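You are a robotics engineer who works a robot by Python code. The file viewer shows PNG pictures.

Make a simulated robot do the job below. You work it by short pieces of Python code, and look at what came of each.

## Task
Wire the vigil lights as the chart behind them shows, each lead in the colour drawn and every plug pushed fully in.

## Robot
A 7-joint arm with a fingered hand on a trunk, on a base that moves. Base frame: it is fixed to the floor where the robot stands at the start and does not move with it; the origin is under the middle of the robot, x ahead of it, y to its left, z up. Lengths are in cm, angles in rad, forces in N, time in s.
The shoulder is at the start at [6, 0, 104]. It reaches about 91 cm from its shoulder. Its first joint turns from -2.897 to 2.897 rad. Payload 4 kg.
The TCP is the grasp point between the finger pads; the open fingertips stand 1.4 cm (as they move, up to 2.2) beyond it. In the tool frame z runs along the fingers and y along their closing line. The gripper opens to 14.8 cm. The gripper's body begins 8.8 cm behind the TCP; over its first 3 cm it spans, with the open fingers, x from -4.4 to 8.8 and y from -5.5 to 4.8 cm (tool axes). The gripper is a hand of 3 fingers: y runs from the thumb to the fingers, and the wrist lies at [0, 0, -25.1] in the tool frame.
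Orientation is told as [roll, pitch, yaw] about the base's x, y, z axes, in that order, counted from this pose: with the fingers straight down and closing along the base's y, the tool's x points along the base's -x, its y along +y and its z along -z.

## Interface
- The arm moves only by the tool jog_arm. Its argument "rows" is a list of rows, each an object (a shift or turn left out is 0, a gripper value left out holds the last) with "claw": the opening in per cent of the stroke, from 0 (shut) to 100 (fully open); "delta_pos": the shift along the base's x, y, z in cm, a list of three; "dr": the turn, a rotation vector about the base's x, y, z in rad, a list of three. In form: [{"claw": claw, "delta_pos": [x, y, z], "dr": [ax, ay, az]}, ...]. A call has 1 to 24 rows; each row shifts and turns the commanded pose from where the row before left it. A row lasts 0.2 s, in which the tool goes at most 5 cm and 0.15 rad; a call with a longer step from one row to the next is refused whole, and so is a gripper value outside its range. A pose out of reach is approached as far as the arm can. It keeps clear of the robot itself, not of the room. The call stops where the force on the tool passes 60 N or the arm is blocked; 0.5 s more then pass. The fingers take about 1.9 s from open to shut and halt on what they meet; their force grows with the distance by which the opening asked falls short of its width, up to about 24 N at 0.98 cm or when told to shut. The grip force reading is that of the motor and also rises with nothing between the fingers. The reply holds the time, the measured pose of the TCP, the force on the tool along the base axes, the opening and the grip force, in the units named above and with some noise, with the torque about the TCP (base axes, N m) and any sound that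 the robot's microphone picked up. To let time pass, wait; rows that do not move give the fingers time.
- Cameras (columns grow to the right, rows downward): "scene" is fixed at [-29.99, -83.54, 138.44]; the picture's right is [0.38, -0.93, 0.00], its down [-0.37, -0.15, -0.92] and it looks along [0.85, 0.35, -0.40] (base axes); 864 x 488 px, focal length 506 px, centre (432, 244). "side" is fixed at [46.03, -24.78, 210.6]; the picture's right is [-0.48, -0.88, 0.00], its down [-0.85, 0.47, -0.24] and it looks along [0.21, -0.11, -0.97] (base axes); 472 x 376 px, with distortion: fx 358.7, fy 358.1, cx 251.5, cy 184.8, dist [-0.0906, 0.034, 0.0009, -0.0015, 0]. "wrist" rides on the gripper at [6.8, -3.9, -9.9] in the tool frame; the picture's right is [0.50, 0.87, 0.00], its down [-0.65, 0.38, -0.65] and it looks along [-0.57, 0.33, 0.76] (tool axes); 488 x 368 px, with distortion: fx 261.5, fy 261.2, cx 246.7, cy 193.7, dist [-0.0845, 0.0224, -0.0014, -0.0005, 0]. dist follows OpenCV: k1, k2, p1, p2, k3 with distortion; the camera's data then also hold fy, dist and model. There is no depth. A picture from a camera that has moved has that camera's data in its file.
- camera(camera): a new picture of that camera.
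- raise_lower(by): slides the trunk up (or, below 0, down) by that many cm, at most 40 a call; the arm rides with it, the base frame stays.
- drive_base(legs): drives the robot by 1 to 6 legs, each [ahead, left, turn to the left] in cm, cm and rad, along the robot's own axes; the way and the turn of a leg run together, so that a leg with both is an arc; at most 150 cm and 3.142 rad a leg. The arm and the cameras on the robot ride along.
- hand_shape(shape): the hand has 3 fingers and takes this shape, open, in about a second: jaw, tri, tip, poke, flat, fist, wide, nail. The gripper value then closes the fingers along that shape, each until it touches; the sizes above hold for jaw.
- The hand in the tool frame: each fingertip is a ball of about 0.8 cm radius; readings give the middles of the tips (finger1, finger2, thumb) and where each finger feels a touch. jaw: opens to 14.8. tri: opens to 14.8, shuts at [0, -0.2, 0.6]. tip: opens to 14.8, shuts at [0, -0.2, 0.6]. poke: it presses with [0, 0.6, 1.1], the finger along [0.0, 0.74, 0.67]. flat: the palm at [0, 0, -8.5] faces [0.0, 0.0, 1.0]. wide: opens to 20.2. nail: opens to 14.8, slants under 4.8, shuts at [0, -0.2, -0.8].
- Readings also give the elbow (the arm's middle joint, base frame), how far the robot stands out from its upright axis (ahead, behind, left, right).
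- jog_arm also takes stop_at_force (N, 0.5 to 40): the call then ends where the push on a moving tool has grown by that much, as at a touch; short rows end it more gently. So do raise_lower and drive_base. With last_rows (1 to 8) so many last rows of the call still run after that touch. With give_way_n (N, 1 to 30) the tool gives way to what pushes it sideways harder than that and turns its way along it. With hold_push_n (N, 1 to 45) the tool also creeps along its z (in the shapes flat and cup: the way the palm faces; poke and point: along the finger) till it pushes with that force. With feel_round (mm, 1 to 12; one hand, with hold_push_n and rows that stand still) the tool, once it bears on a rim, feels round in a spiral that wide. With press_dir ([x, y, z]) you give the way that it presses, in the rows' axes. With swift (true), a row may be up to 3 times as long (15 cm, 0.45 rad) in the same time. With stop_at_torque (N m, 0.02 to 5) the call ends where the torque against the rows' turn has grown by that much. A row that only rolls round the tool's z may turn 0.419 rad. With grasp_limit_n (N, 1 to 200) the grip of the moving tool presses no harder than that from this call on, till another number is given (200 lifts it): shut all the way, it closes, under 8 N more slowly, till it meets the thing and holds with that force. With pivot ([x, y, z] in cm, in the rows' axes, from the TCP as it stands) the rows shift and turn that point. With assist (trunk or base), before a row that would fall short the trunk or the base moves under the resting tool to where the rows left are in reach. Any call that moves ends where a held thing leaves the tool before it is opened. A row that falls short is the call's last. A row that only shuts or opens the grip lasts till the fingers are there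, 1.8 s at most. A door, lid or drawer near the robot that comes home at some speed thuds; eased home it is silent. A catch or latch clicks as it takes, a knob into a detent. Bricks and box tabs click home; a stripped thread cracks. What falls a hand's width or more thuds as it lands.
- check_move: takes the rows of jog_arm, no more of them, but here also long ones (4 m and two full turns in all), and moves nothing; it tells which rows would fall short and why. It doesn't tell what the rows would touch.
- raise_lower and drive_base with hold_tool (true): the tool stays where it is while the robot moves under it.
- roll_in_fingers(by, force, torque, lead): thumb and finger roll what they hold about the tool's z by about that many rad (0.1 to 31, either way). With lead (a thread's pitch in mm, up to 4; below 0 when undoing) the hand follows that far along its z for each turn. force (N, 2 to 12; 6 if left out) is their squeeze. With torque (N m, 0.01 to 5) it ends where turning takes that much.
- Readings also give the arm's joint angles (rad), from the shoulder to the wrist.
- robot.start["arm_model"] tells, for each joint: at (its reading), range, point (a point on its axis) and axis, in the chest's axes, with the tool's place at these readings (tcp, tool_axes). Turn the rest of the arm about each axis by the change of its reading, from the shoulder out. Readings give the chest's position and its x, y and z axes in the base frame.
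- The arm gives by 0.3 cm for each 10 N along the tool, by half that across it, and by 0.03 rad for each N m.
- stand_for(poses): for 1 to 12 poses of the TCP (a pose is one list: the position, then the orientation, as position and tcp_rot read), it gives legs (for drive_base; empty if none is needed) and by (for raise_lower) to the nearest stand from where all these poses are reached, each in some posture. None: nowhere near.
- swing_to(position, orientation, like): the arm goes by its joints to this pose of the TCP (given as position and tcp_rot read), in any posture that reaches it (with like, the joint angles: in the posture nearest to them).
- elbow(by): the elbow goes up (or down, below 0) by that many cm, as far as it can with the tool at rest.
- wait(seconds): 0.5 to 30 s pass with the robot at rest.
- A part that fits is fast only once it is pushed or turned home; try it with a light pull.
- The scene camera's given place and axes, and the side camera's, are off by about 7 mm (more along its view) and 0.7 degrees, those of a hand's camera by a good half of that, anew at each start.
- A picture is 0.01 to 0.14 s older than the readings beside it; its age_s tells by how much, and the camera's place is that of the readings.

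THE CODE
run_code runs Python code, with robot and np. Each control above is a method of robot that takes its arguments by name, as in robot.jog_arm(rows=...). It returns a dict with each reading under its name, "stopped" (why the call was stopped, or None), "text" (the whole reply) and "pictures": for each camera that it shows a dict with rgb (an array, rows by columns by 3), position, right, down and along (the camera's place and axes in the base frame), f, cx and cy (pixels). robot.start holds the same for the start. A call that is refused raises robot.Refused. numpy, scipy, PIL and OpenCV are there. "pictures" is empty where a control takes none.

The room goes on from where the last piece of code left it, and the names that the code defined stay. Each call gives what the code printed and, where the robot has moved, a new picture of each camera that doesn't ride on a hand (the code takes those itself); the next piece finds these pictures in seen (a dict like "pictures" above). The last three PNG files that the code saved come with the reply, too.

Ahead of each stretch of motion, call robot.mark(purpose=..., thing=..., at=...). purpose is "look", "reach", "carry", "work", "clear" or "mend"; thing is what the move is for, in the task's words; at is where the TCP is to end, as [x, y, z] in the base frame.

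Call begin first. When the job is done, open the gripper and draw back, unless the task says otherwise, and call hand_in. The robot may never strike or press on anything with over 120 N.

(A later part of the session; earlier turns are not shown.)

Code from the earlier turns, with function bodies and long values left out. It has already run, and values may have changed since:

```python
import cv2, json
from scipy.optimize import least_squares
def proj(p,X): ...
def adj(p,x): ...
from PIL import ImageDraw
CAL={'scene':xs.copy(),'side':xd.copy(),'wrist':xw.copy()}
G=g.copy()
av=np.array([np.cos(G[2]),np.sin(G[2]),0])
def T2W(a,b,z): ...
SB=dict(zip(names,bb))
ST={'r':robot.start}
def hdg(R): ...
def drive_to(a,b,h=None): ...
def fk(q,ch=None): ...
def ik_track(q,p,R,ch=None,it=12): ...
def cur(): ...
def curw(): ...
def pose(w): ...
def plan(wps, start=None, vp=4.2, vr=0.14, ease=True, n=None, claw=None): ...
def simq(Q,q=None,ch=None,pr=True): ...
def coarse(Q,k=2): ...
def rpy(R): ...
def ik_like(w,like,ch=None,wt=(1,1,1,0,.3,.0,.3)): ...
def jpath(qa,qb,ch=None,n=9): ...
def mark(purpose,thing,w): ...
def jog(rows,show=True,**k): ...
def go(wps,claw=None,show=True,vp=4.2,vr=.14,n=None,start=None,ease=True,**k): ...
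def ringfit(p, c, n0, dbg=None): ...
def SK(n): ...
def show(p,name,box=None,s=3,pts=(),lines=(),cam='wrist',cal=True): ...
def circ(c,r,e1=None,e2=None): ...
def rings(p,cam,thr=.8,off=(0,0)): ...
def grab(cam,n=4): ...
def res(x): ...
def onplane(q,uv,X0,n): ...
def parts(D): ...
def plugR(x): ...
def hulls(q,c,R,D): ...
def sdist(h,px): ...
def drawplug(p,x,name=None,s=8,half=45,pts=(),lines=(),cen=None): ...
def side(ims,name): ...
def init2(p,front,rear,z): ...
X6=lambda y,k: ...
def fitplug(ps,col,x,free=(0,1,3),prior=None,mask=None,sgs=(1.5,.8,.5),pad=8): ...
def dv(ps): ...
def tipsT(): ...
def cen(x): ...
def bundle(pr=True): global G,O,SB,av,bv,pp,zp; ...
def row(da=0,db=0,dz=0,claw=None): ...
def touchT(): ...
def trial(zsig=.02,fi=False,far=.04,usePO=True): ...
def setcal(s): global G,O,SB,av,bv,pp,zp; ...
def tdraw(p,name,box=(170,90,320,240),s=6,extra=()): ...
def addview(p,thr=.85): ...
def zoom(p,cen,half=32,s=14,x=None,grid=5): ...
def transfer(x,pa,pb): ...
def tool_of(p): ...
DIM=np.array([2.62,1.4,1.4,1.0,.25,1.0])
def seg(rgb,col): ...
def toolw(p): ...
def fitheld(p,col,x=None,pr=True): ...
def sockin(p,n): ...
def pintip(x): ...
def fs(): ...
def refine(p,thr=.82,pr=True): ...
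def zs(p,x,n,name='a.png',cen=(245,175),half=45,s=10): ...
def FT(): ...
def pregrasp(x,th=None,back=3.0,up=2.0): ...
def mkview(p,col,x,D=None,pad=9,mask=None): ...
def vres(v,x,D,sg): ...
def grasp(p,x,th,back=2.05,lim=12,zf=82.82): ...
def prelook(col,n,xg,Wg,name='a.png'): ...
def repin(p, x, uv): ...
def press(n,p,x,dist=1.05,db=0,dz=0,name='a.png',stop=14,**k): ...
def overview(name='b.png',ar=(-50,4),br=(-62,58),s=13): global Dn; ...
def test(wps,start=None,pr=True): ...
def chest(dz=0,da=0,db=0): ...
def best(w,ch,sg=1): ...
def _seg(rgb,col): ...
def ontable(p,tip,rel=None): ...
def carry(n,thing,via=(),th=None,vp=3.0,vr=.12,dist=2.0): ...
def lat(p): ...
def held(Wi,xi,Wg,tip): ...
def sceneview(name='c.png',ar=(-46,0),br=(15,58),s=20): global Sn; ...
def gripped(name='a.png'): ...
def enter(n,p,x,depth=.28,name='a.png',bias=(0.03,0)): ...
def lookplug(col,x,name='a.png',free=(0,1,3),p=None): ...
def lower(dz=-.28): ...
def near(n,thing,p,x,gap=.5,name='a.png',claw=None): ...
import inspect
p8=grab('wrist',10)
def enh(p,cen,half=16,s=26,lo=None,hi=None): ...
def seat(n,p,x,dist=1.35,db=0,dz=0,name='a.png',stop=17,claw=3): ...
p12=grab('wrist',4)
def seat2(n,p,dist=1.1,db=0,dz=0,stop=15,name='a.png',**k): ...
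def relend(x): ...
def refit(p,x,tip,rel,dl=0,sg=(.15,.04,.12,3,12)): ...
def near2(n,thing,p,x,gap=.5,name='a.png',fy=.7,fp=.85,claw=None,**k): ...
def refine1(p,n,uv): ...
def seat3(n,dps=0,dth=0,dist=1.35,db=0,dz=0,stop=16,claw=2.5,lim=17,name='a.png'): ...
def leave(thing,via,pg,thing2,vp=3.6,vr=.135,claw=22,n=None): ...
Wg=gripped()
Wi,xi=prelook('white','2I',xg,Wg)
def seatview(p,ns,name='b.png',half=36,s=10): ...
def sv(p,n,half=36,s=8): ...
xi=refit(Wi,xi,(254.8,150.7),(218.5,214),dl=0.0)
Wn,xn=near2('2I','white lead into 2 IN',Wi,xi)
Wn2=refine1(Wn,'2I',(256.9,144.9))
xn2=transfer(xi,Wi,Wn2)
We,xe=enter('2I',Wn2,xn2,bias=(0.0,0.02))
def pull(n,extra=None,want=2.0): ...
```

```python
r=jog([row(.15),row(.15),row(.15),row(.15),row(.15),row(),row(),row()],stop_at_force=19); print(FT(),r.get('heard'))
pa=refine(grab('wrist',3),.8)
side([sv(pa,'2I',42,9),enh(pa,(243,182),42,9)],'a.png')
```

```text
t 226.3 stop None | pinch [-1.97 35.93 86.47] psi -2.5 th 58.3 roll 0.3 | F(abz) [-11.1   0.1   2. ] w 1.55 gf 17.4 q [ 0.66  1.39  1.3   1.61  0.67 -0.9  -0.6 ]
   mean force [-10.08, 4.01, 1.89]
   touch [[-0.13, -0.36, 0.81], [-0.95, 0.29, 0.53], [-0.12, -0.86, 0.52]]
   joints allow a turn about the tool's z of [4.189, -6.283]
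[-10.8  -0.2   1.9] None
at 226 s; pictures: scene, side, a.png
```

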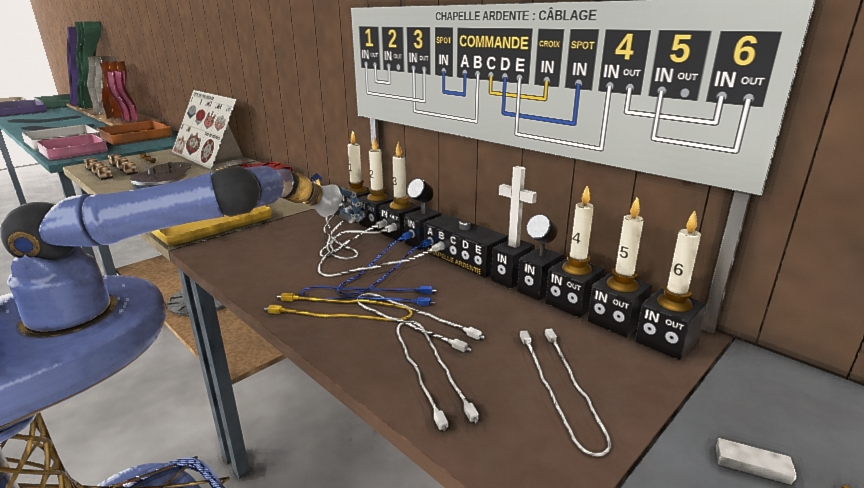

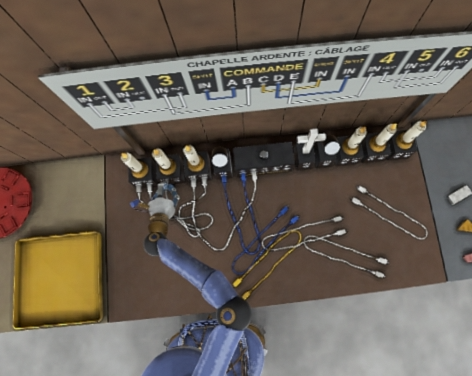

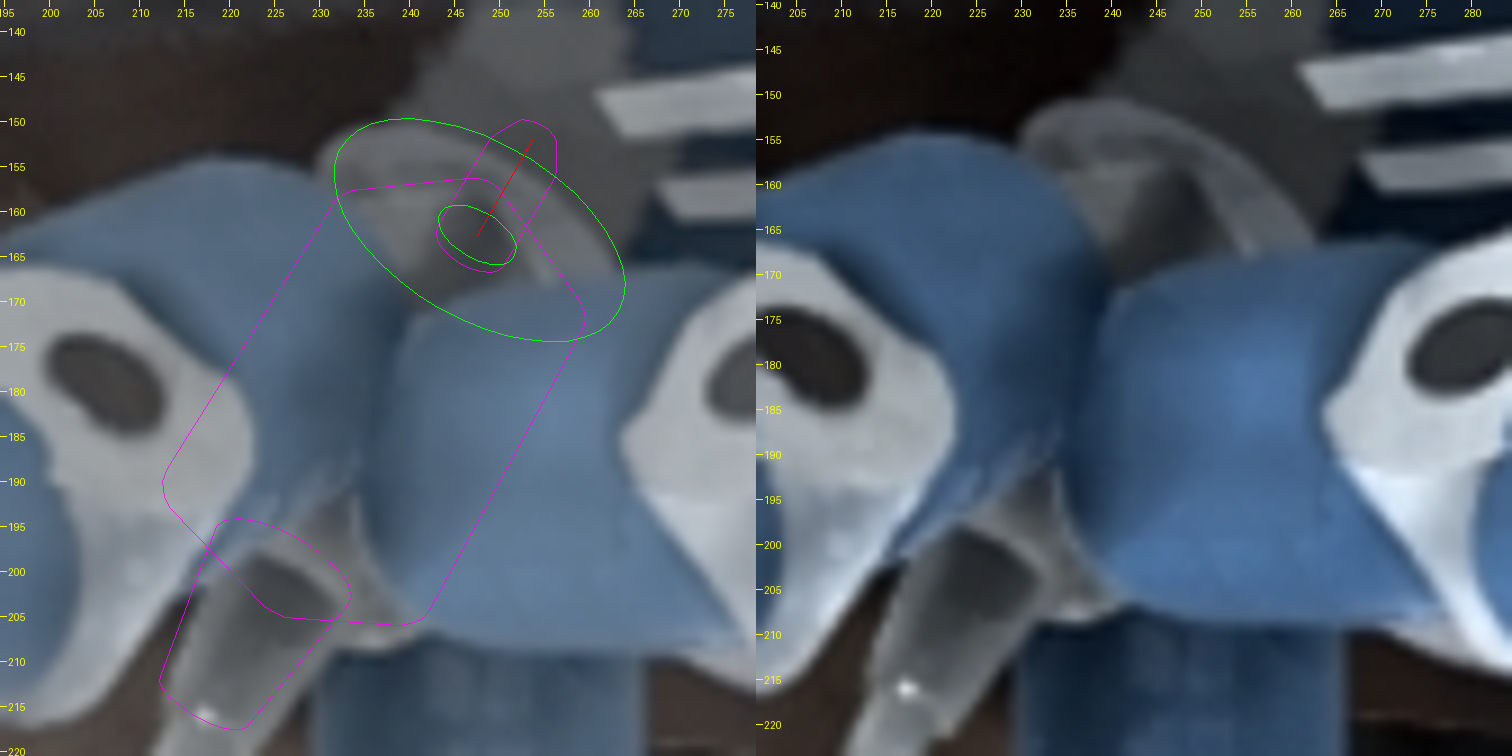

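```python
w=curw(); ST['psi']=w[3]
mark('clear','white lead into 2 IN',w+[-2.2,0,1.1,0,0,0]); jog([row(-.25),row(-.2,claw=16),row(),row()],False)
pb=refine(grab('wrist',2),.8,False); im1=sv(pb,'2I',42,9)
w=curw(); w1=w+[-2.2,0,1.1,0,0,0]
mark('mend','white lead in 1 OUT',(-2.4,SB['1O']-.05,86.25,0,57))
rows,Q=plan([(-5.2,39,88.4,-1,57.5),(-4.3,SB['1O']-.1,87.6,0,57),(-3.0,SB['1O']-.05,86.6,0,57),(-2.4,SB['1O']-.05,86.25,0,57)],start=w1,vp=1.6,vr=.1)
r=jog([row(-.6,0,.2),row(-1.6,0,.9)]+rows+[row(),row()]); fs()
pc=refine(grab('wrist',2),.8); side([im1,sv(pc,'1O',42,9)],'a.png'); print(toolw(pc).round(2))
```

```text
t 230.0 stop None | pinch [-2.47 41.76 86.31] psi 0.3 th 57.1 roll 0.1 | F(abz) [ 0.2 -0.   0.2] w 2.48 gf 0.0 q [ 0.56  1.39  1.3   1.59  0.7  -0.93 -0.61]
   mean force [0.05, 0.2, -0.25]
   joints allow a turn about the tool's z of [4.189, -6.283]
   t 230.0 w 2.48 gf 0.0 r [1.96 2.04 2.05] z [0.6  0.61 0.65] tipz [88.53 86.08 86.  ] touch [] mF [0.05, 0.2, -0.25]
refine ['2O'] [-0.04  0.01 -0.05] res 0.11
[-2.49 41.85 86.41  0.26 57.02  0.09]
at 230 s; pictures: scene, side, a.png
```

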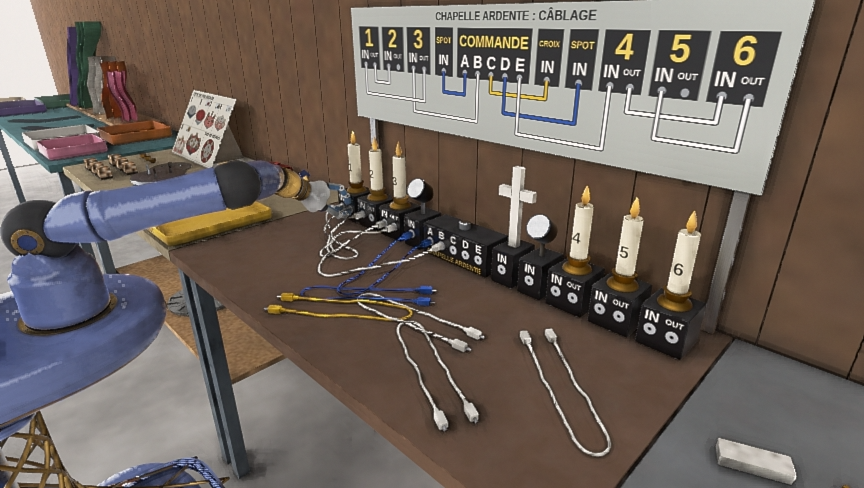

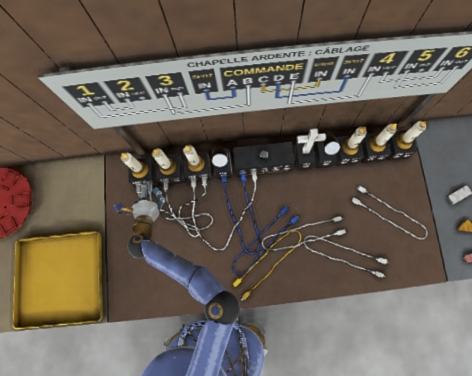

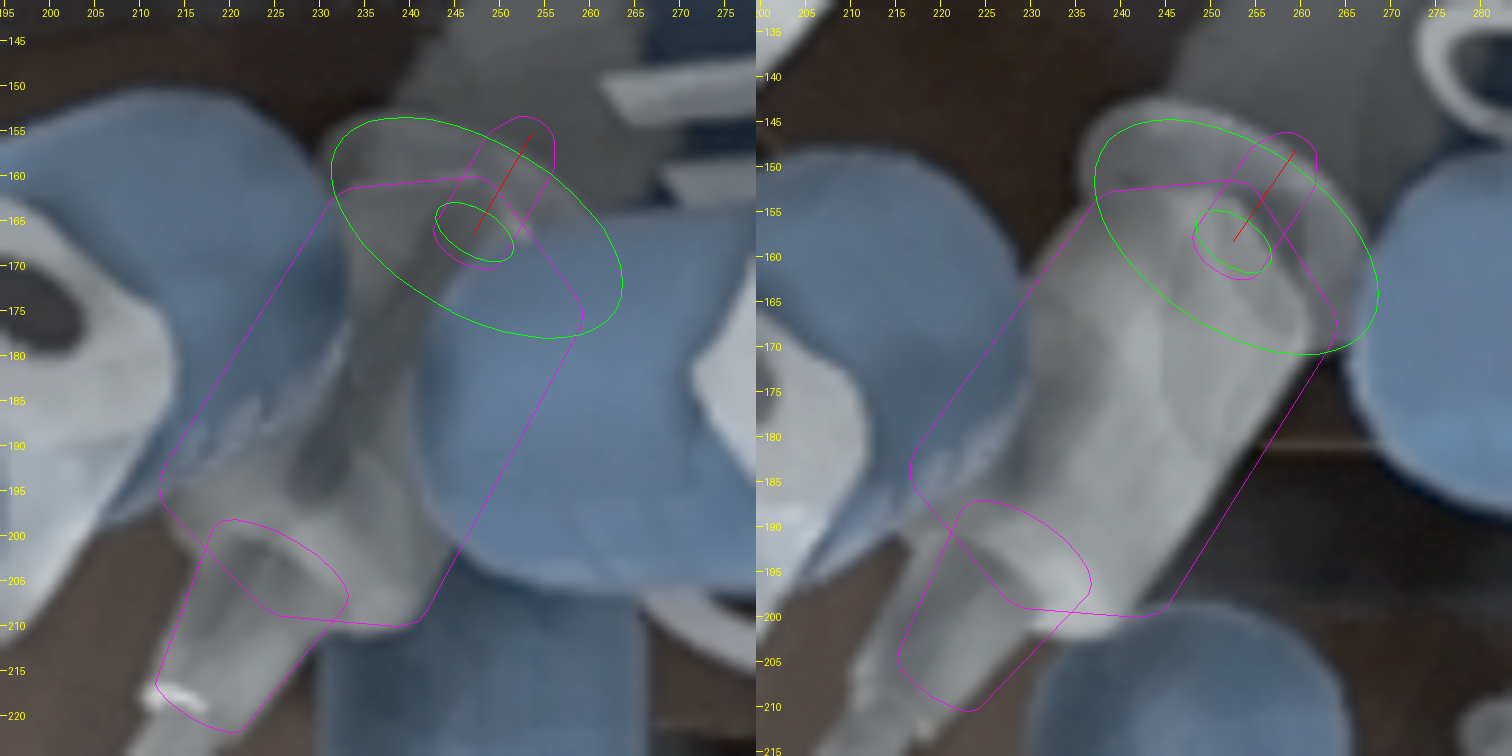

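```python
r=jog([row(0.05,.15,-.15),row(claw=3),row()],grasp_limit_n=17); fs(); print(FT())
r=jog([row(.14) for i in range(7)]+[row(),row(),row()],stop_at_force=15); fs(); print(FT(),r.get('heard'))
pa=refine(grab('wrist',3),.8); side([sv(pa,'1O',42,9),enh(pa,(243,182),42,9)],'a.png')
```

```text
t 231.6 stop None | pinch [-2.47 42.05 86.19] psi 0.3 th 57.0 roll 0.1 | F(abz) [-0.9  0.7  0.9] w 1.26 gf 12.6 q [ 0.56  1.4   1.3   1.59  0.69 -0.94 -0.6 ]
   mean force [0.22, 0.74, 1.12]
   touch [[-0.03, 0.31, 0.94], [-1.0, 0.5, 0.47], [-0.19, -0.79, 0.46]]
   joints allow a turn about the tool's z of [4.189, -6.283]
   t 231.6 w 1.26 gf 12.6 r [0.44 1.49 1.26] z [0.11 0.45 0.46] tipz [87.4  86.33 86.31] touch [[-1.75, 41.77, 86.69], [-2.54, 41.11, 86.32], [-2.53, 42.63, 86.37]] mF [0.22, 0.74, 1.12]
[-0.1  0.8  1.1]
t 233.8 stop stopped in row 9: the force on the tool changed by as much as was asked; the commanded pose now lies on the row's line, as far along as the tool got | pinch [-2.1  42.12 86.36] psi 0.1 th 56.7 roll 0.1 | F(abz) [-5.1 -0.6  1.4] w 1.19 gf 16.9 q [ 0.55  1.4   1.31  1.57  0.71 -0.93 -0.62]
   mean force [-15.8, 5.0, 2.19]
   touch [[0.04, -0.22, 0.89], [-1.04, 0.23, 0.55], [-0.26, -0.81, 0.48]]
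   joints allow a turn about the tool's z of [4.189, -6.283]
   stopped in row 9 the force on the tool changed by as much as was asked; the commanded pose now lies on the row's line, as far along as the tool got
   t 233.8 w 1.19 gf 16.9 r [0.25 1.49 1.26] z [-0.02  0.44  0.46] tipz [87.48 86.36 86.48] touch [[-1.52, 42.33, 86.71], [-2.2, 41.4, 86.3], [-2.17, 42.69, 86.47]] mF [-15.8, 5.0, 2.19]
[-16.5  -1.5   2.2] None
refine ['2O'] [ 0.02  0.02 -0.02] res 0.07
at 234 s; pictures: scene, side, a.png
```

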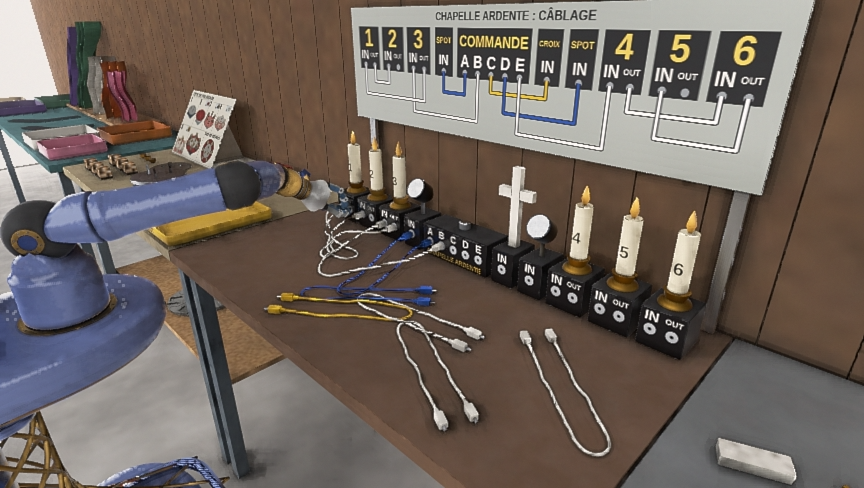

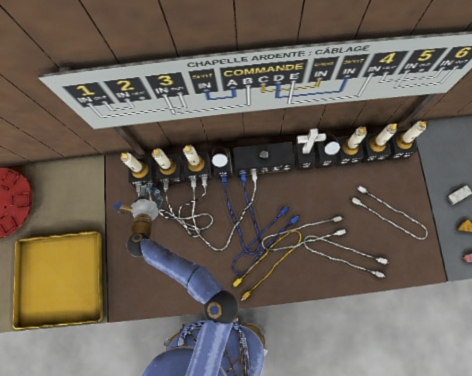

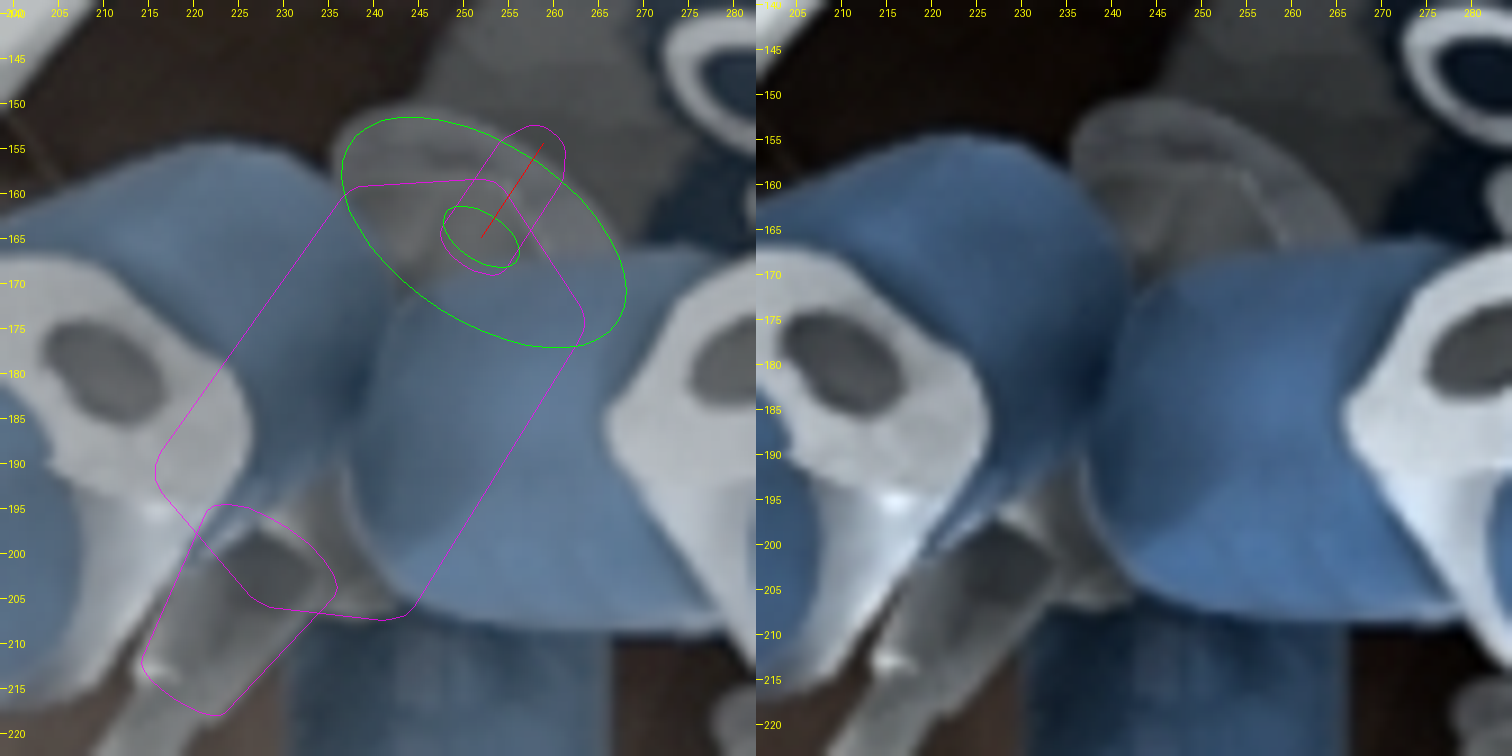

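```python
from scipy.ndimage import gaussian_filter
def depthfit(p,n,col='white',a0=-.1,mask=None,cam='wrist',pad=5,free_r=False):
    q=adj(p,CAL[cam]); x0=np.array([a0,SB[n],G[3],0,0,0.])
    pts=np.vstack(hulls(q,T2W(*x0[:3]),plugR(x0),DIM)[:]+[proj(q,circ(SK(n),1.15))]); lo=np.maximum(np.floor(pts.min(0)-pad).astype(int),0); hi=np.minimum(np.ceil(pts.max(0)+pad).astype(int),np.array(p['rgb'].shape[1::-1]))
    I=(p['rgb'][lo[1]:hi[1],lo[0]:hi[0]].astype(float)/255); H,Wd=I.shape[:2]; gx,gy=np.meshgrid(np.arange(lo[0],hi[0]),np.arange(lo[1],hi[1])); Pp=np.c_[gx.ravel(),gy.ravel()].astype(float)
    def sd(h):
        h=np.asarray(h); e=np.roll(h,-1,0)-h; L=np.linalg.norm(e,axis=1); k=L>1e-6; nrm=np.c_[e[k,1],-e[k,0]]/L[k,None]; d=Pp@nrm.T-(h[k]*nrm).sum(1); c=(h.mean(0)@nrm.T-(h[k]*nrm).sum(1)); d=d*np.where(c<0,1,-1); return d.max(1)
    def lay(v,sg):
        x=x0+[v[2],0,0,v[3],v[4],v[5]]; hs=hulls(q,T2W(*x[:3]),plugR(x),DIM); S=lambda h:1/(1+np.exp(np.clip(sd(h+v[:2])/sg,-30,30)))
        ar=[cv2.contourArea(h.astype('f4')) for h in hs]; b=S(hs[0]); rl=S(hs[2]); rg=S(proj(q,circ(SK(n),1.11+v[6]))[:-1]); pl=np.maximum(b,rl)
        return pl,rg*(1-pl),(1-rg)*(1-pl),x,hs
    v=np.zeros(7); tail=proj(q,relend(x0))[0]; ax=tail-proj(q,SK(n))[0]; ax/=np.linalg.norm(ax)
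    wt=((Pp-tail)@ax<-4).astype(float)
    if mask is not None: wt*=mask(Pp)
    for sg in (1.2,.6,.4):
        pl,rg,bg,_,_=lay(v,1.5); edge=(np.maximum.reduce([pl,rg,bg])<.93).astype(float)*wt; X=(Pp-Pp.mean(0))/30
        def f(v):
            pl,rg,bg,_,_=lay(v,sg); A=np.c_[pl,pl[:,None]*X,rg,rg[:,None]*X,bg]*edge[:,None]; Y=I.reshape(-1,3)*edge[:,None]; c=np.linalg.lstsq(A,Y,rcond=None)[0]
            return np.r_[(A@c-Y)[edge>0].ravel()/.05,v[3]/.7,v[4]/.7,v[5]/6,v[6]/(.02 if free_r else .004)]
        v=least_squares(f,v,x_scale=[.5,.5,.05,1,1,3,.02],loss='soft_l1',max_nfev=20).x
    _,_,_,x,hs=lay(v,.4); c=((lo+hi)//2); half=int(max(hi-lo)//2); s=max(4,int(560/(2*half))); im=zoom(p,tuple(c),half,s); dr=ImageDraw.Draw(im)
    for h in [hs[0],hs[2],proj(q,circ(SK(n),1.11+v[6]))]: u=(np.r_[h,h[:1]]+v[:2]-(c-half)+.5)*s-.5; dr.line([tuple(t) for t in u],fill=(255,0,255))
    dr.text((30,30),'%s a=%.2f'%(n,x[0]),fill='lime'); print(n,'front a %.2f'%x[0],'shift',v[:2].round(1),'yaw/pitch/roll',v[3:6].round(1),'R',round(1.11+v[6],3)); return im
side([depthfit(Wn2,'1O',a0=-.4),depthfit(p8,'3I'),depthfit(pc,'1I')],'a.png'); side([show(pb,None,s=2),show(Wi,None,s=2)],'b.png')
```

```text
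1O front a -0.25 shift [ 0.4 -0.1] yaw/pitch/roll [ 1.7  7.5 -1.6] R 1.112
3I front a -0.19 shift [-1.4 -0.4] yaw/pitch/roll [ 0.   0.8 -2.6] R 1.118
1I front a -0.21 shift [-0.8 -1.6] yaw/pitch/roll [ 0.   4.6 -2.3] R 1.124
at 234 s; pictures: a.png, b.png
```

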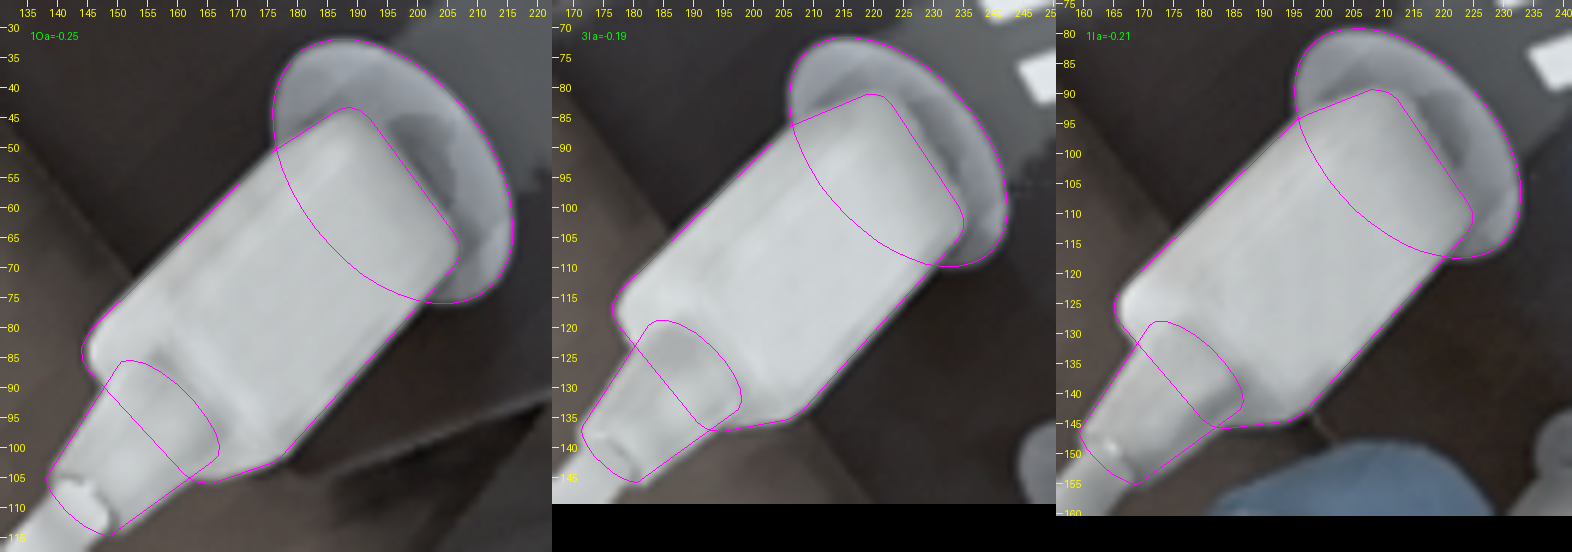

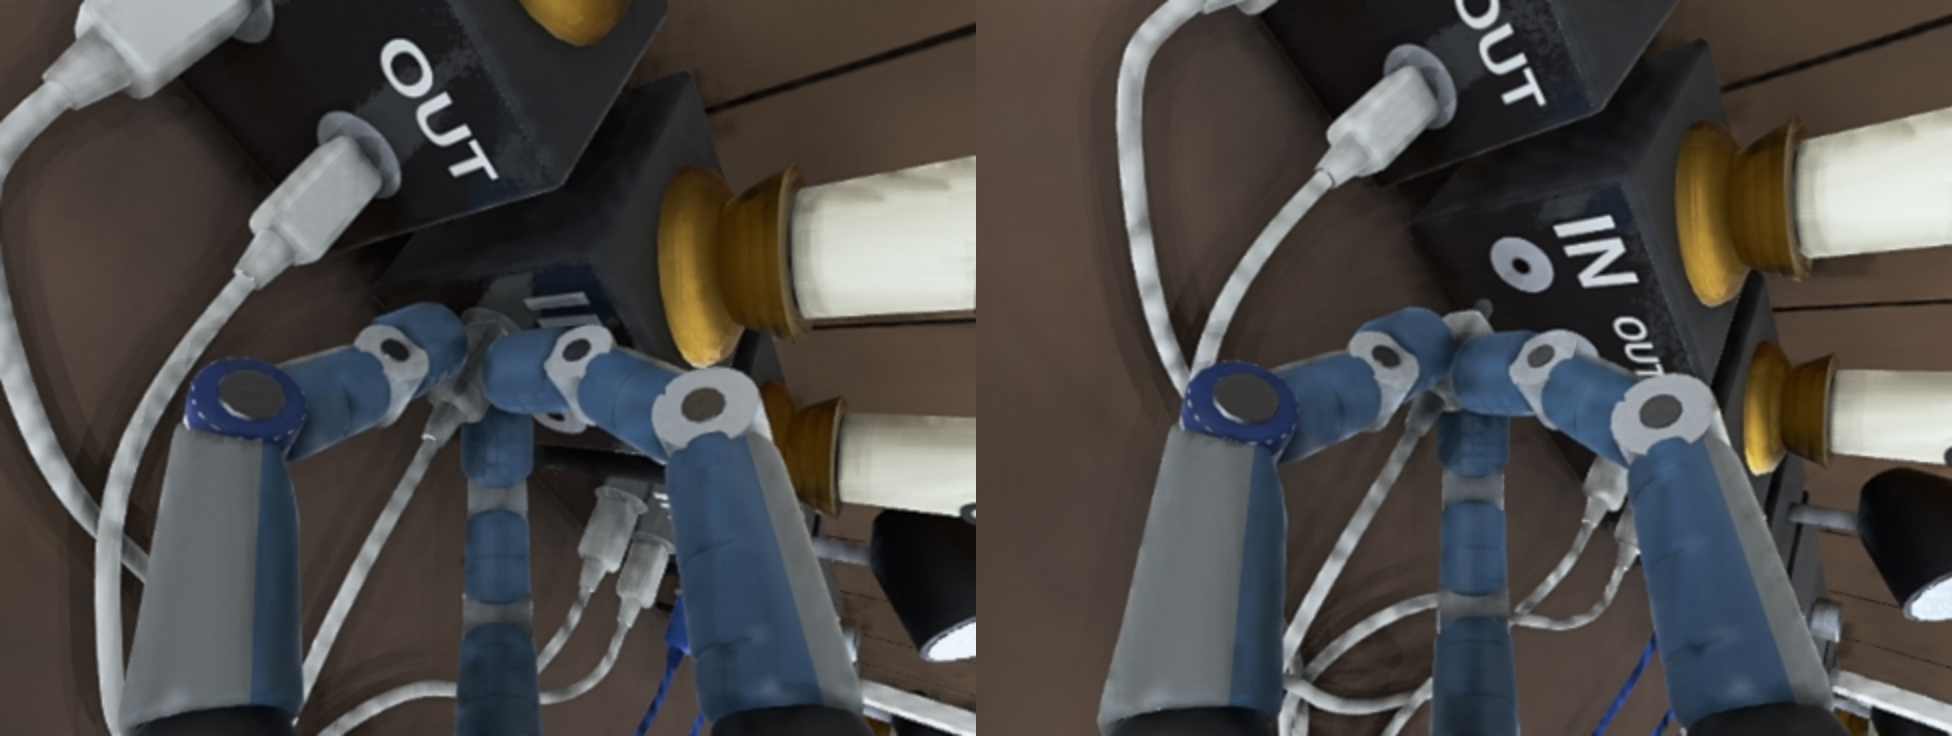

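```python
r=jog([row(-.13),row(-.13),row(),row(),row()],False); print('pull',FT(),r.get('heard'))
w=curw(); ST['psi']=w[3]; w1=w+[-2.2,0,1.1,0,0,0]; tg=(-7.5,35,90,0,56)
mark('clear','white lead in 1 OUT',tg); jog([row(claw=16)],False)
rows,Q=plan([(-6,40,88.8,0,56.5),tg],start=w1,vp=2.2,claw=22)
r=jog([row(-.6,0,.2),row(-1.6,0,.9)]+rows+[row()])
pd_=refine(grab('wrist',8),.8); side([depthfit(pd_,'1O'),depthfit(pd_,'1I')],'a.png'); show(pd_,'b.png',s=2)
```

```text
pull [-1.  -0.2  2.5] None
t 238.2 stop None | pinch [-7.33 35.13 90.02] psi 0.3 th 55.9 roll -0.1 | F(abz) [-0.5 -1.2 -0.7] w 3.18 gf 0.0 q [ 0.81  1.28  1.37  1.84  0.78 -0.93 -0.64]
   joints allow a turn about the tool's z of [4.363, -6.283]
refine ['2O'] [-0.1  -0.07 -0.04] res 0.23
1O front a -0.36 shift [-0.2 -0.8] yaw/pitch/roll [-0.7 -9.  -1.3] R 1.121
1I front a 0.16 shift [-1.4 -8.9] yaw/pitch/roll [0. 0. 0.] R 1.11
at 238 s; pictures: scene, side, a.png, b.png
```

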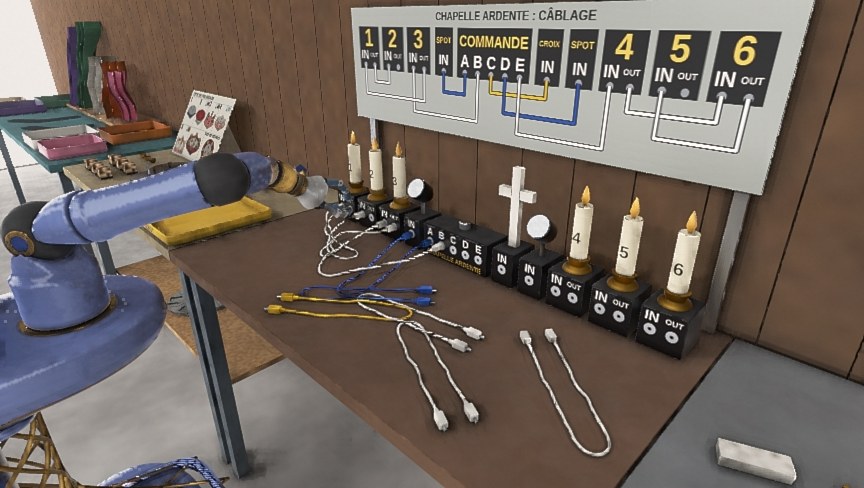

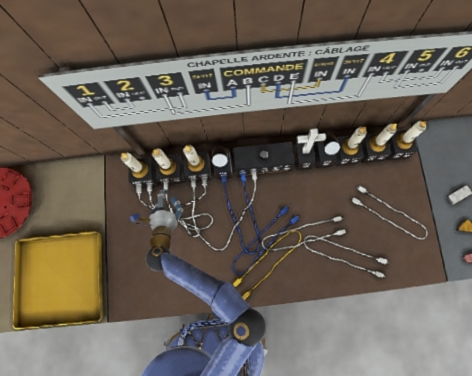

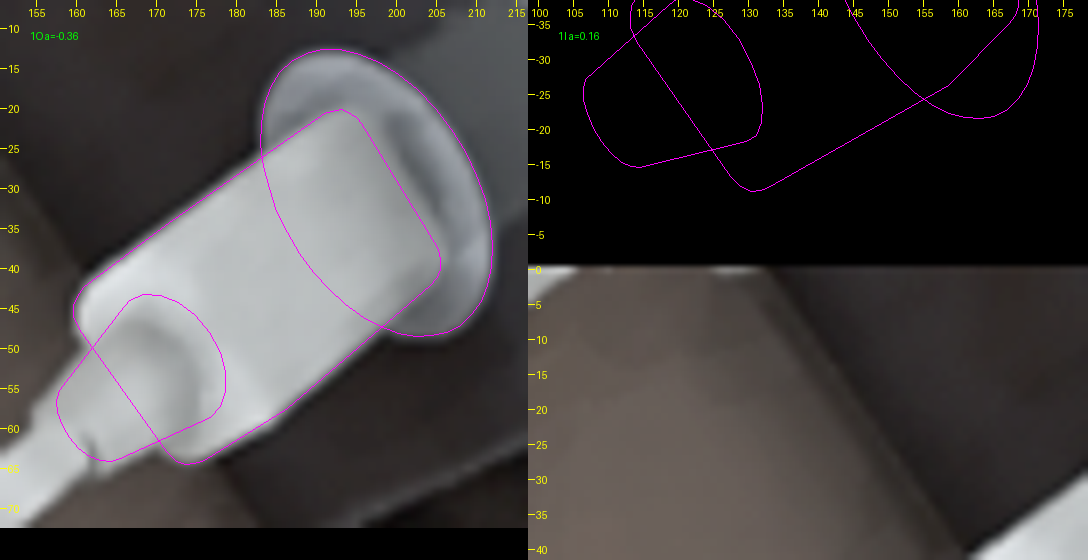

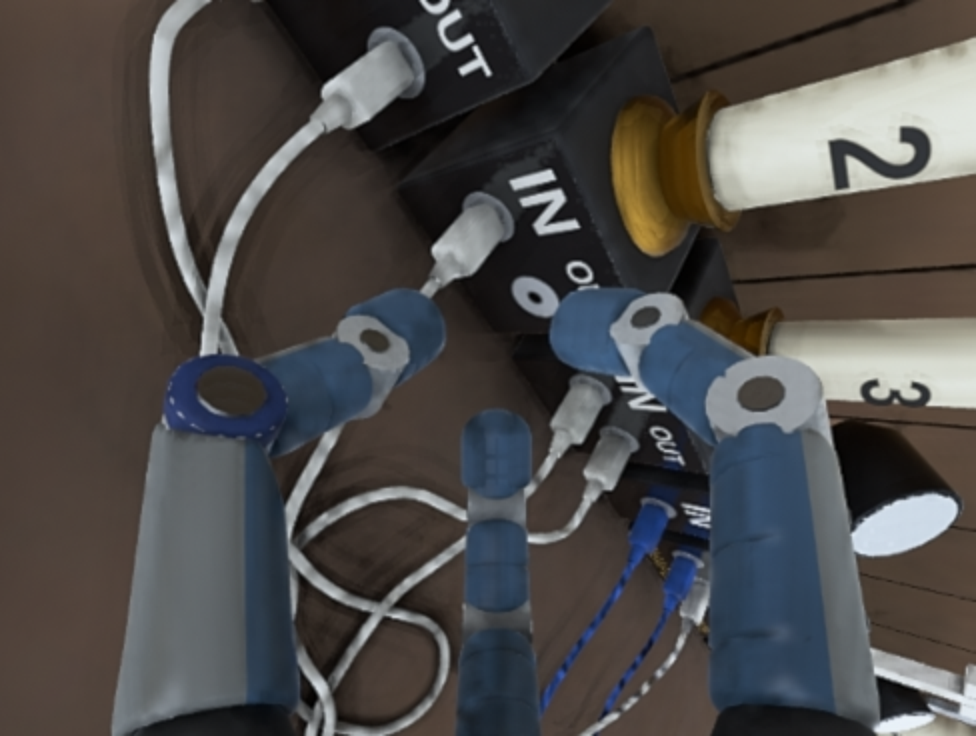

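```python
def sv2(p,n,half=None,W_=560,a=-.1,off=(0,0),cam='wrist'):
    q=adj(p,CAL[cam]); x=np.array([a,SB[n],G[3],0,0,0.]); hs=hulls(q,T2W(*x[:3]),plugR(x),DIM); rg=proj(q,circ(SK(n),1.12)); pts=np.vstack([hs[0],hs[2],rg]); c=((pts.min(0)+pts.max(0))/2).astype(int); half=half or int(max(np.ptp(pts,axis=0))/2+5); s=W_//(2*half)
    im=zoom(p,tuple(c),half,s); dr=ImageDraw.Draw(im)
    for h in [hs[0],hs[2],rg]: u=(np.r_[h,h[:1]]+off-(c-half)+.5)*s-.5; dr.line([tuple(t) for t in u],fill=(255,0,255))
    dr.text((30,30),n,fill='lime'); return im
side([sv2(pd_,n) for n in ('1O','2I','3I')],'a.png'); side([sv2(pd_,n) for n in ('3O','SL','A')],'b.png')
```

```text
at 238 s; pictures: a.png, b.png
```

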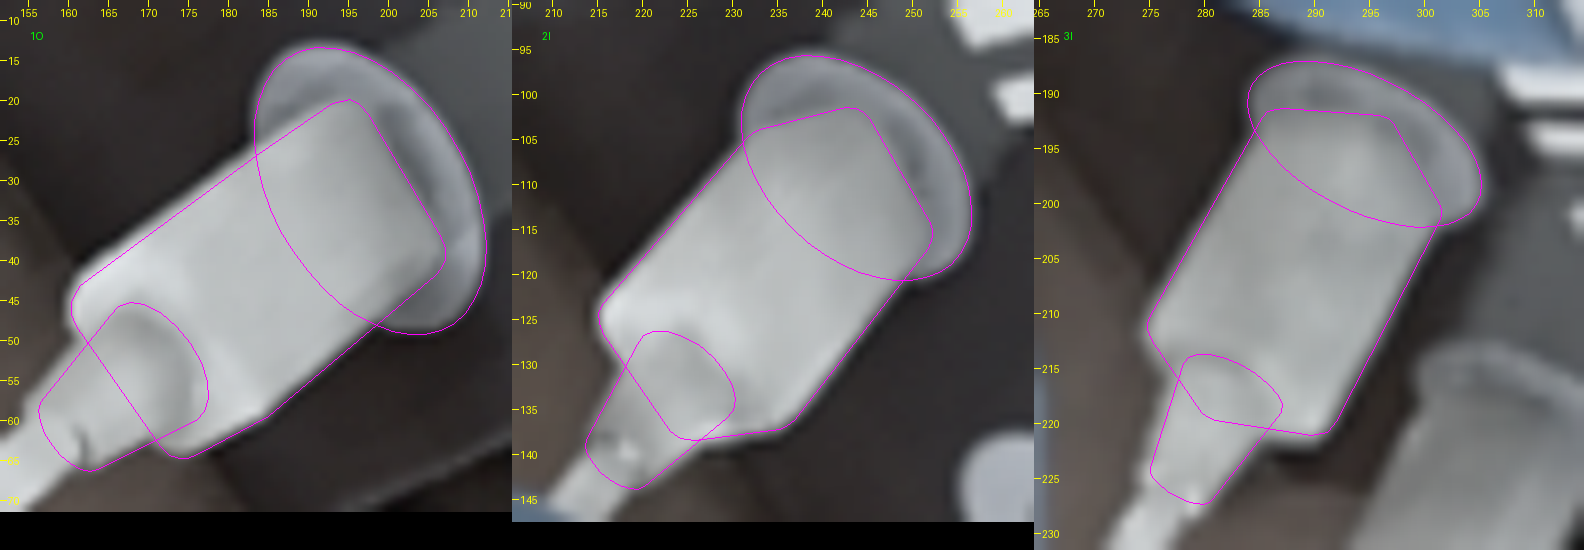

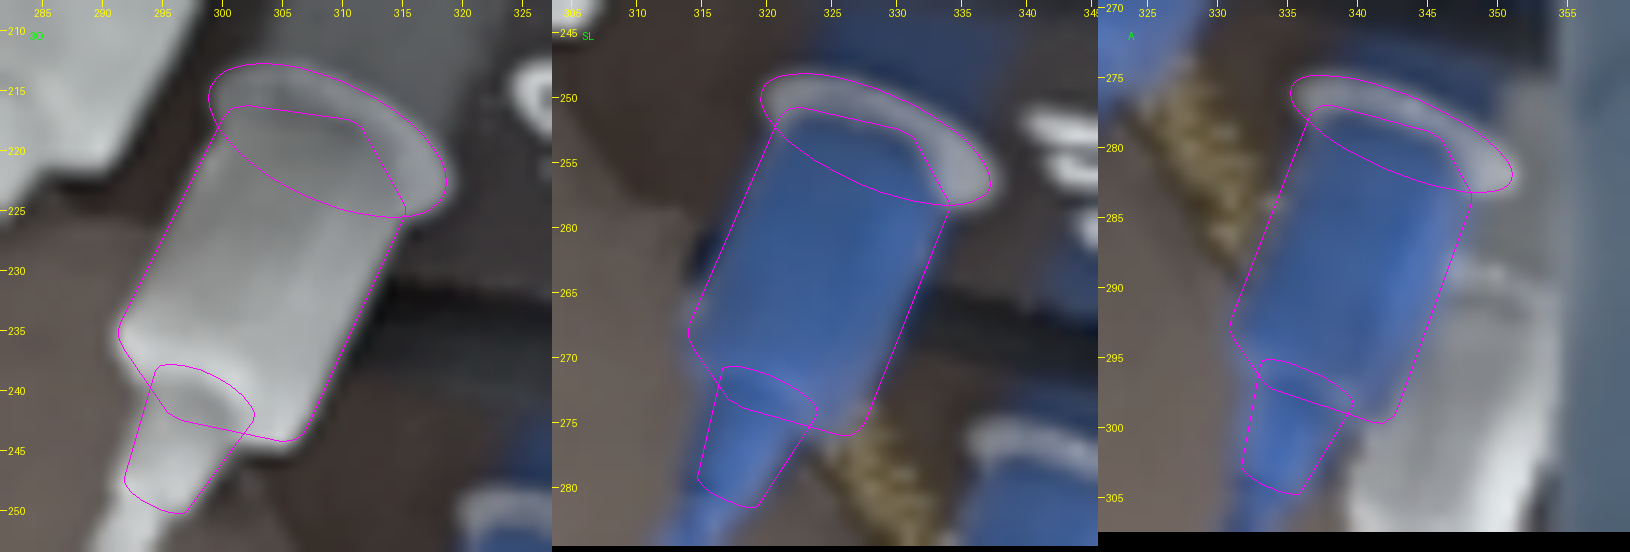

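```python
src=inspect.getsource(depthfit).replace("v[3]/.7,v[4]/.7,v[5]/6","v[3]/sa,v[4]/sa,v[5]/2").replace("free_r=False)","free_r=False,sa=.02)").replace("loss='soft_l1',","")
exec(src)
ims=[]
for nm,p_,n in [('Wn2',Wn2,'1O'),('Wi',Wi,'1O'),('pb',pb,'1O'),('pd',pd_,'1O'),('pd',pd_,'2I'),('pd',pd_,'3I'),('pd',pd_,'3O'),('pd',pd_,'SL'),('p8',p8,'3I'),('p12',p12,'3I'),('pc',pc,'1I'),('pa',pa,'1I'),('pb',pb,'3I')]:
    print(nm,end=' '); ims.append(depthfit(p_,n))
side(ims[2:5],'a.png'); side(ims[8:11],'b.png')
```

```text
Wn2 1O front a -0.34 shift [ 0.4 -0. ] yaw/pitch/roll [ 0.2 -0.  -3.1] R 1.115
Wi 1O front a -0.39 shift [-0.7 -0.1] yaw/pitch/roll [ 0.3 -0.  -2. ] R 1.127
pb 1O front a -0.35 shift [-1.2 -0.1] yaw/pitch/roll [ 0.2  0.  -2.3] R 1.121
pd 1O front a -0.15 shift [-0.2 -0.8] yaw/pitch/roll [ 0.  -0.   1.6] R 1.12
pd 2I front a -0.16 shift [ 0.2 -0.4] yaw/pitch/roll [ 0.  -0.  -1.1] R 1.123
pd 3I front a -0.21 shift [-0.  -0.6] yaw/pitch/roll [-0.   0.1 10.3] R 1.119
pd 3O front a -0.25 shift [-0.1 -0.6] yaw/pitch/roll [-0.   0.  -0.9] R 1.129
pd SL front a -0.15 shift [ 0.  -0.2] yaw/pitch/roll [-0.   0.   5.4] R 1.118
p8 3I front a -0.20 shift [-1.4 -0.5] yaw/pitch/roll [-0.   0.  -3.1] R 1.115
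p12 3I front a -0.14 shift [-0.2 -1.4] yaw/pitch/roll [-0.1  0.  -5.1] R 1.107
pc 1I front a -0.27 shift [-1.1 -1.9] yaw/pitch/roll [-0.5  0.2 -3.4] R 1.121
pa 1I front a -0.25 shift [-0.5 -0.9] yaw/pitch/roll [-0.4  0.1 -5.1] R 1.106
pb 3I front a -0.21 shift [-0.6 -0.3] yaw/pitch/roll [-0.   0.   7.7] R 1.12
at 238 s; pictures: a.png, b.png
```

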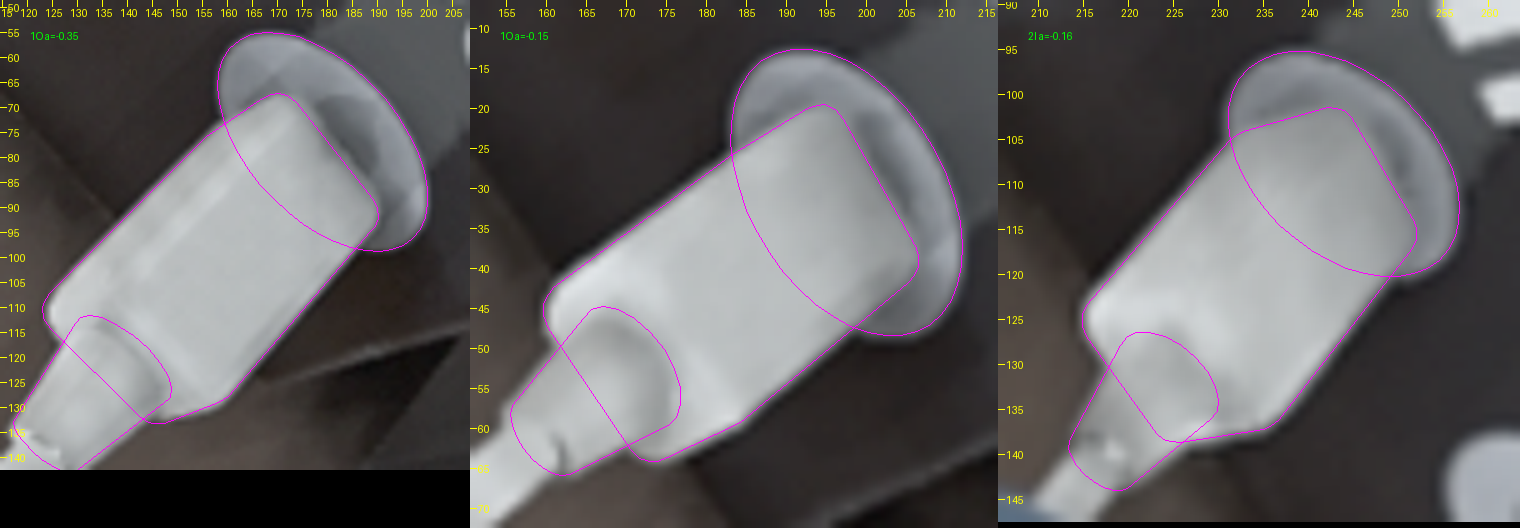

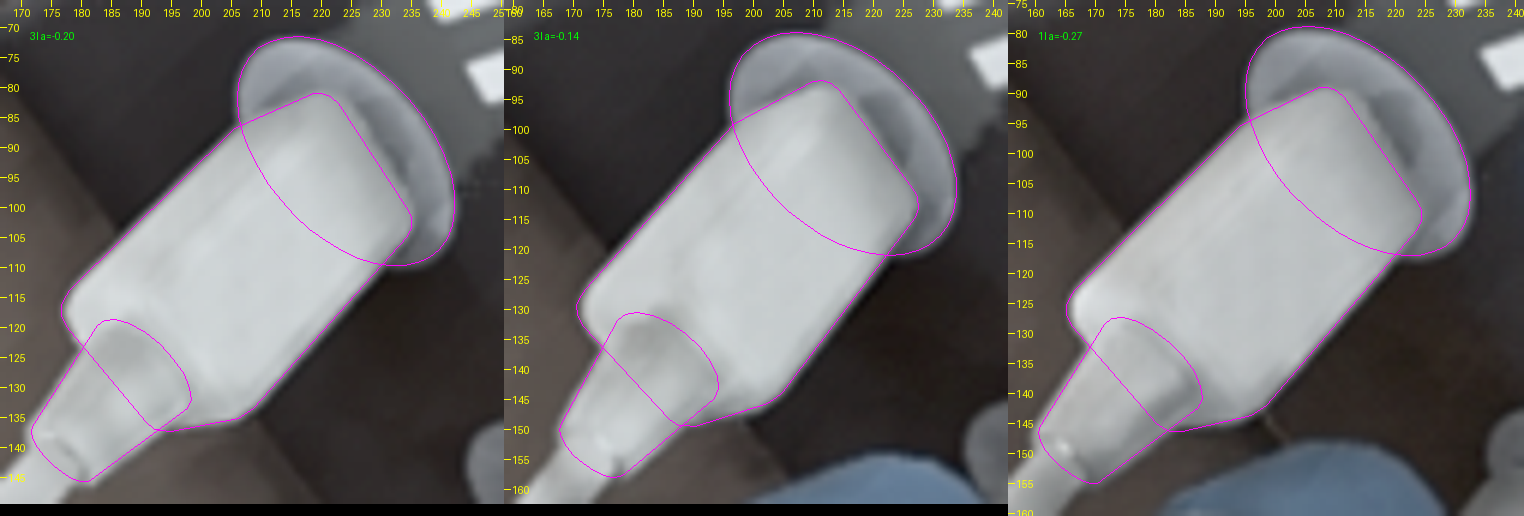

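```python
def repress(n,via,start=None,pre=(),thing=None,th=57,lightpull=1.5):
    b=SB[n]; tg=(-2.25,b+.02,86.2,0,th); mark('work',thing,tg)
    rows,Q=plan(list(via)+[(-4.2,b,87.55,0,th),(-2.9,b+.02,86.55,0,th),tg],start=start,vp=2.0,vr=.1,claw=16)
    r=jog(list(pre)+rows+[row(),row(claw=3),row()],grasp_limit_n=17); fs(); print(FT())
    if np.abs(FT()).max()>6: return
    r=jog([row(.15) for i in range(5)]+[row(),row(),row()],stop_at_force=14); print('press',FT(),r.get('heard'))
    p1=refine(grab('wrist',3),.8,False)
    r=jog([row() for i in range(6)],hold_push_n=lightpull,press_dir=[float(v) for v in -av]); print('pull',FT(),r.get('heard'))
    p2=refine(grab('wrist',3),.8,False); side([enh(p1,(243,182),42,9),enh(p2,(243,182),42,9)],'a.png'); return p1,p2
ST['psi']=curw()[3]
pp=repress('1I',[(-6.5,42,89.5,0,56.5)],thing='white lead in 1 IN')
```

```text
t 241.4 stop None | pinch [-2.35 45.82 86.31] psi -0.1 th 56.9 roll 0.2 | F(abz) [-1.2  1.   0.3] w 1.18 gf 16.7 q [ 0.46  1.4   1.31  1.54  0.71 -0.99 -0.59]
   mean force [-1.02, 1.47, 0.59]
   touch [[0.03, 0.3, 0.99], [-0.78, 0.43, 0.47], [-0.2, -0.81, 0.64]]
   joints allow a turn about the tool's z of [4.189, -6.283]
   t 241.4 w 1.18 gf 16.7 r [0.28 1.35 1.25] z [0.2  0.51 0.53] tipz [87.34 86.47 86.4 ] touch [[-1.55, 45.57, 86.82], [-2.34, 45.06, 86.57], [-2.26, 46.42, 86.38]] mF [-1.02, 1.47, 0.59]
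[-1.5  1.   0.6]
t 243.1 stop None | pinch [-2.15 45.92 86.32] psi -0.2 th 56.9 roll 0.2 | F(abz) [-11.8   0.9   4.1] w 1.27 gf 16.4 q [ 0.45  1.4   1.3   1.52  0.72 -0.98 -0.6 ]
   mean force [-9.83, 3.93, 3.28]
   touch [[-0.1, 0.2, 0.85], [-0.84, 0.52, 0.47], [-0.25, -0.77, 0.53]]
   joints allow a turn about the tool's z of [4.189, -6.283]
press [-10.6  -0.2   3.3] None
t 244.5 stop None | pinch [-2.29 45.8  86.21] psi -0.3 th 57.2 roll 0.0 | F(abz) [1.6 2.2 3.2] w 1.22 gf 17.2 q [ 0.46  1.4   1.3   1.54  0.7  -0.99 -0.58]
   mean force [0.56, 0.99, 3.28]
   touch [[-0.03, 0.29, 0.87], [-0.8, 0.46, 0.52], [-0.15, -0.82, 0.54]]
   joints allow a turn about the tool's z of [4.189, -6.283]
pull [0.1 1.1 3.3] None
at 245 s; pictures: scene, side, a.png
```

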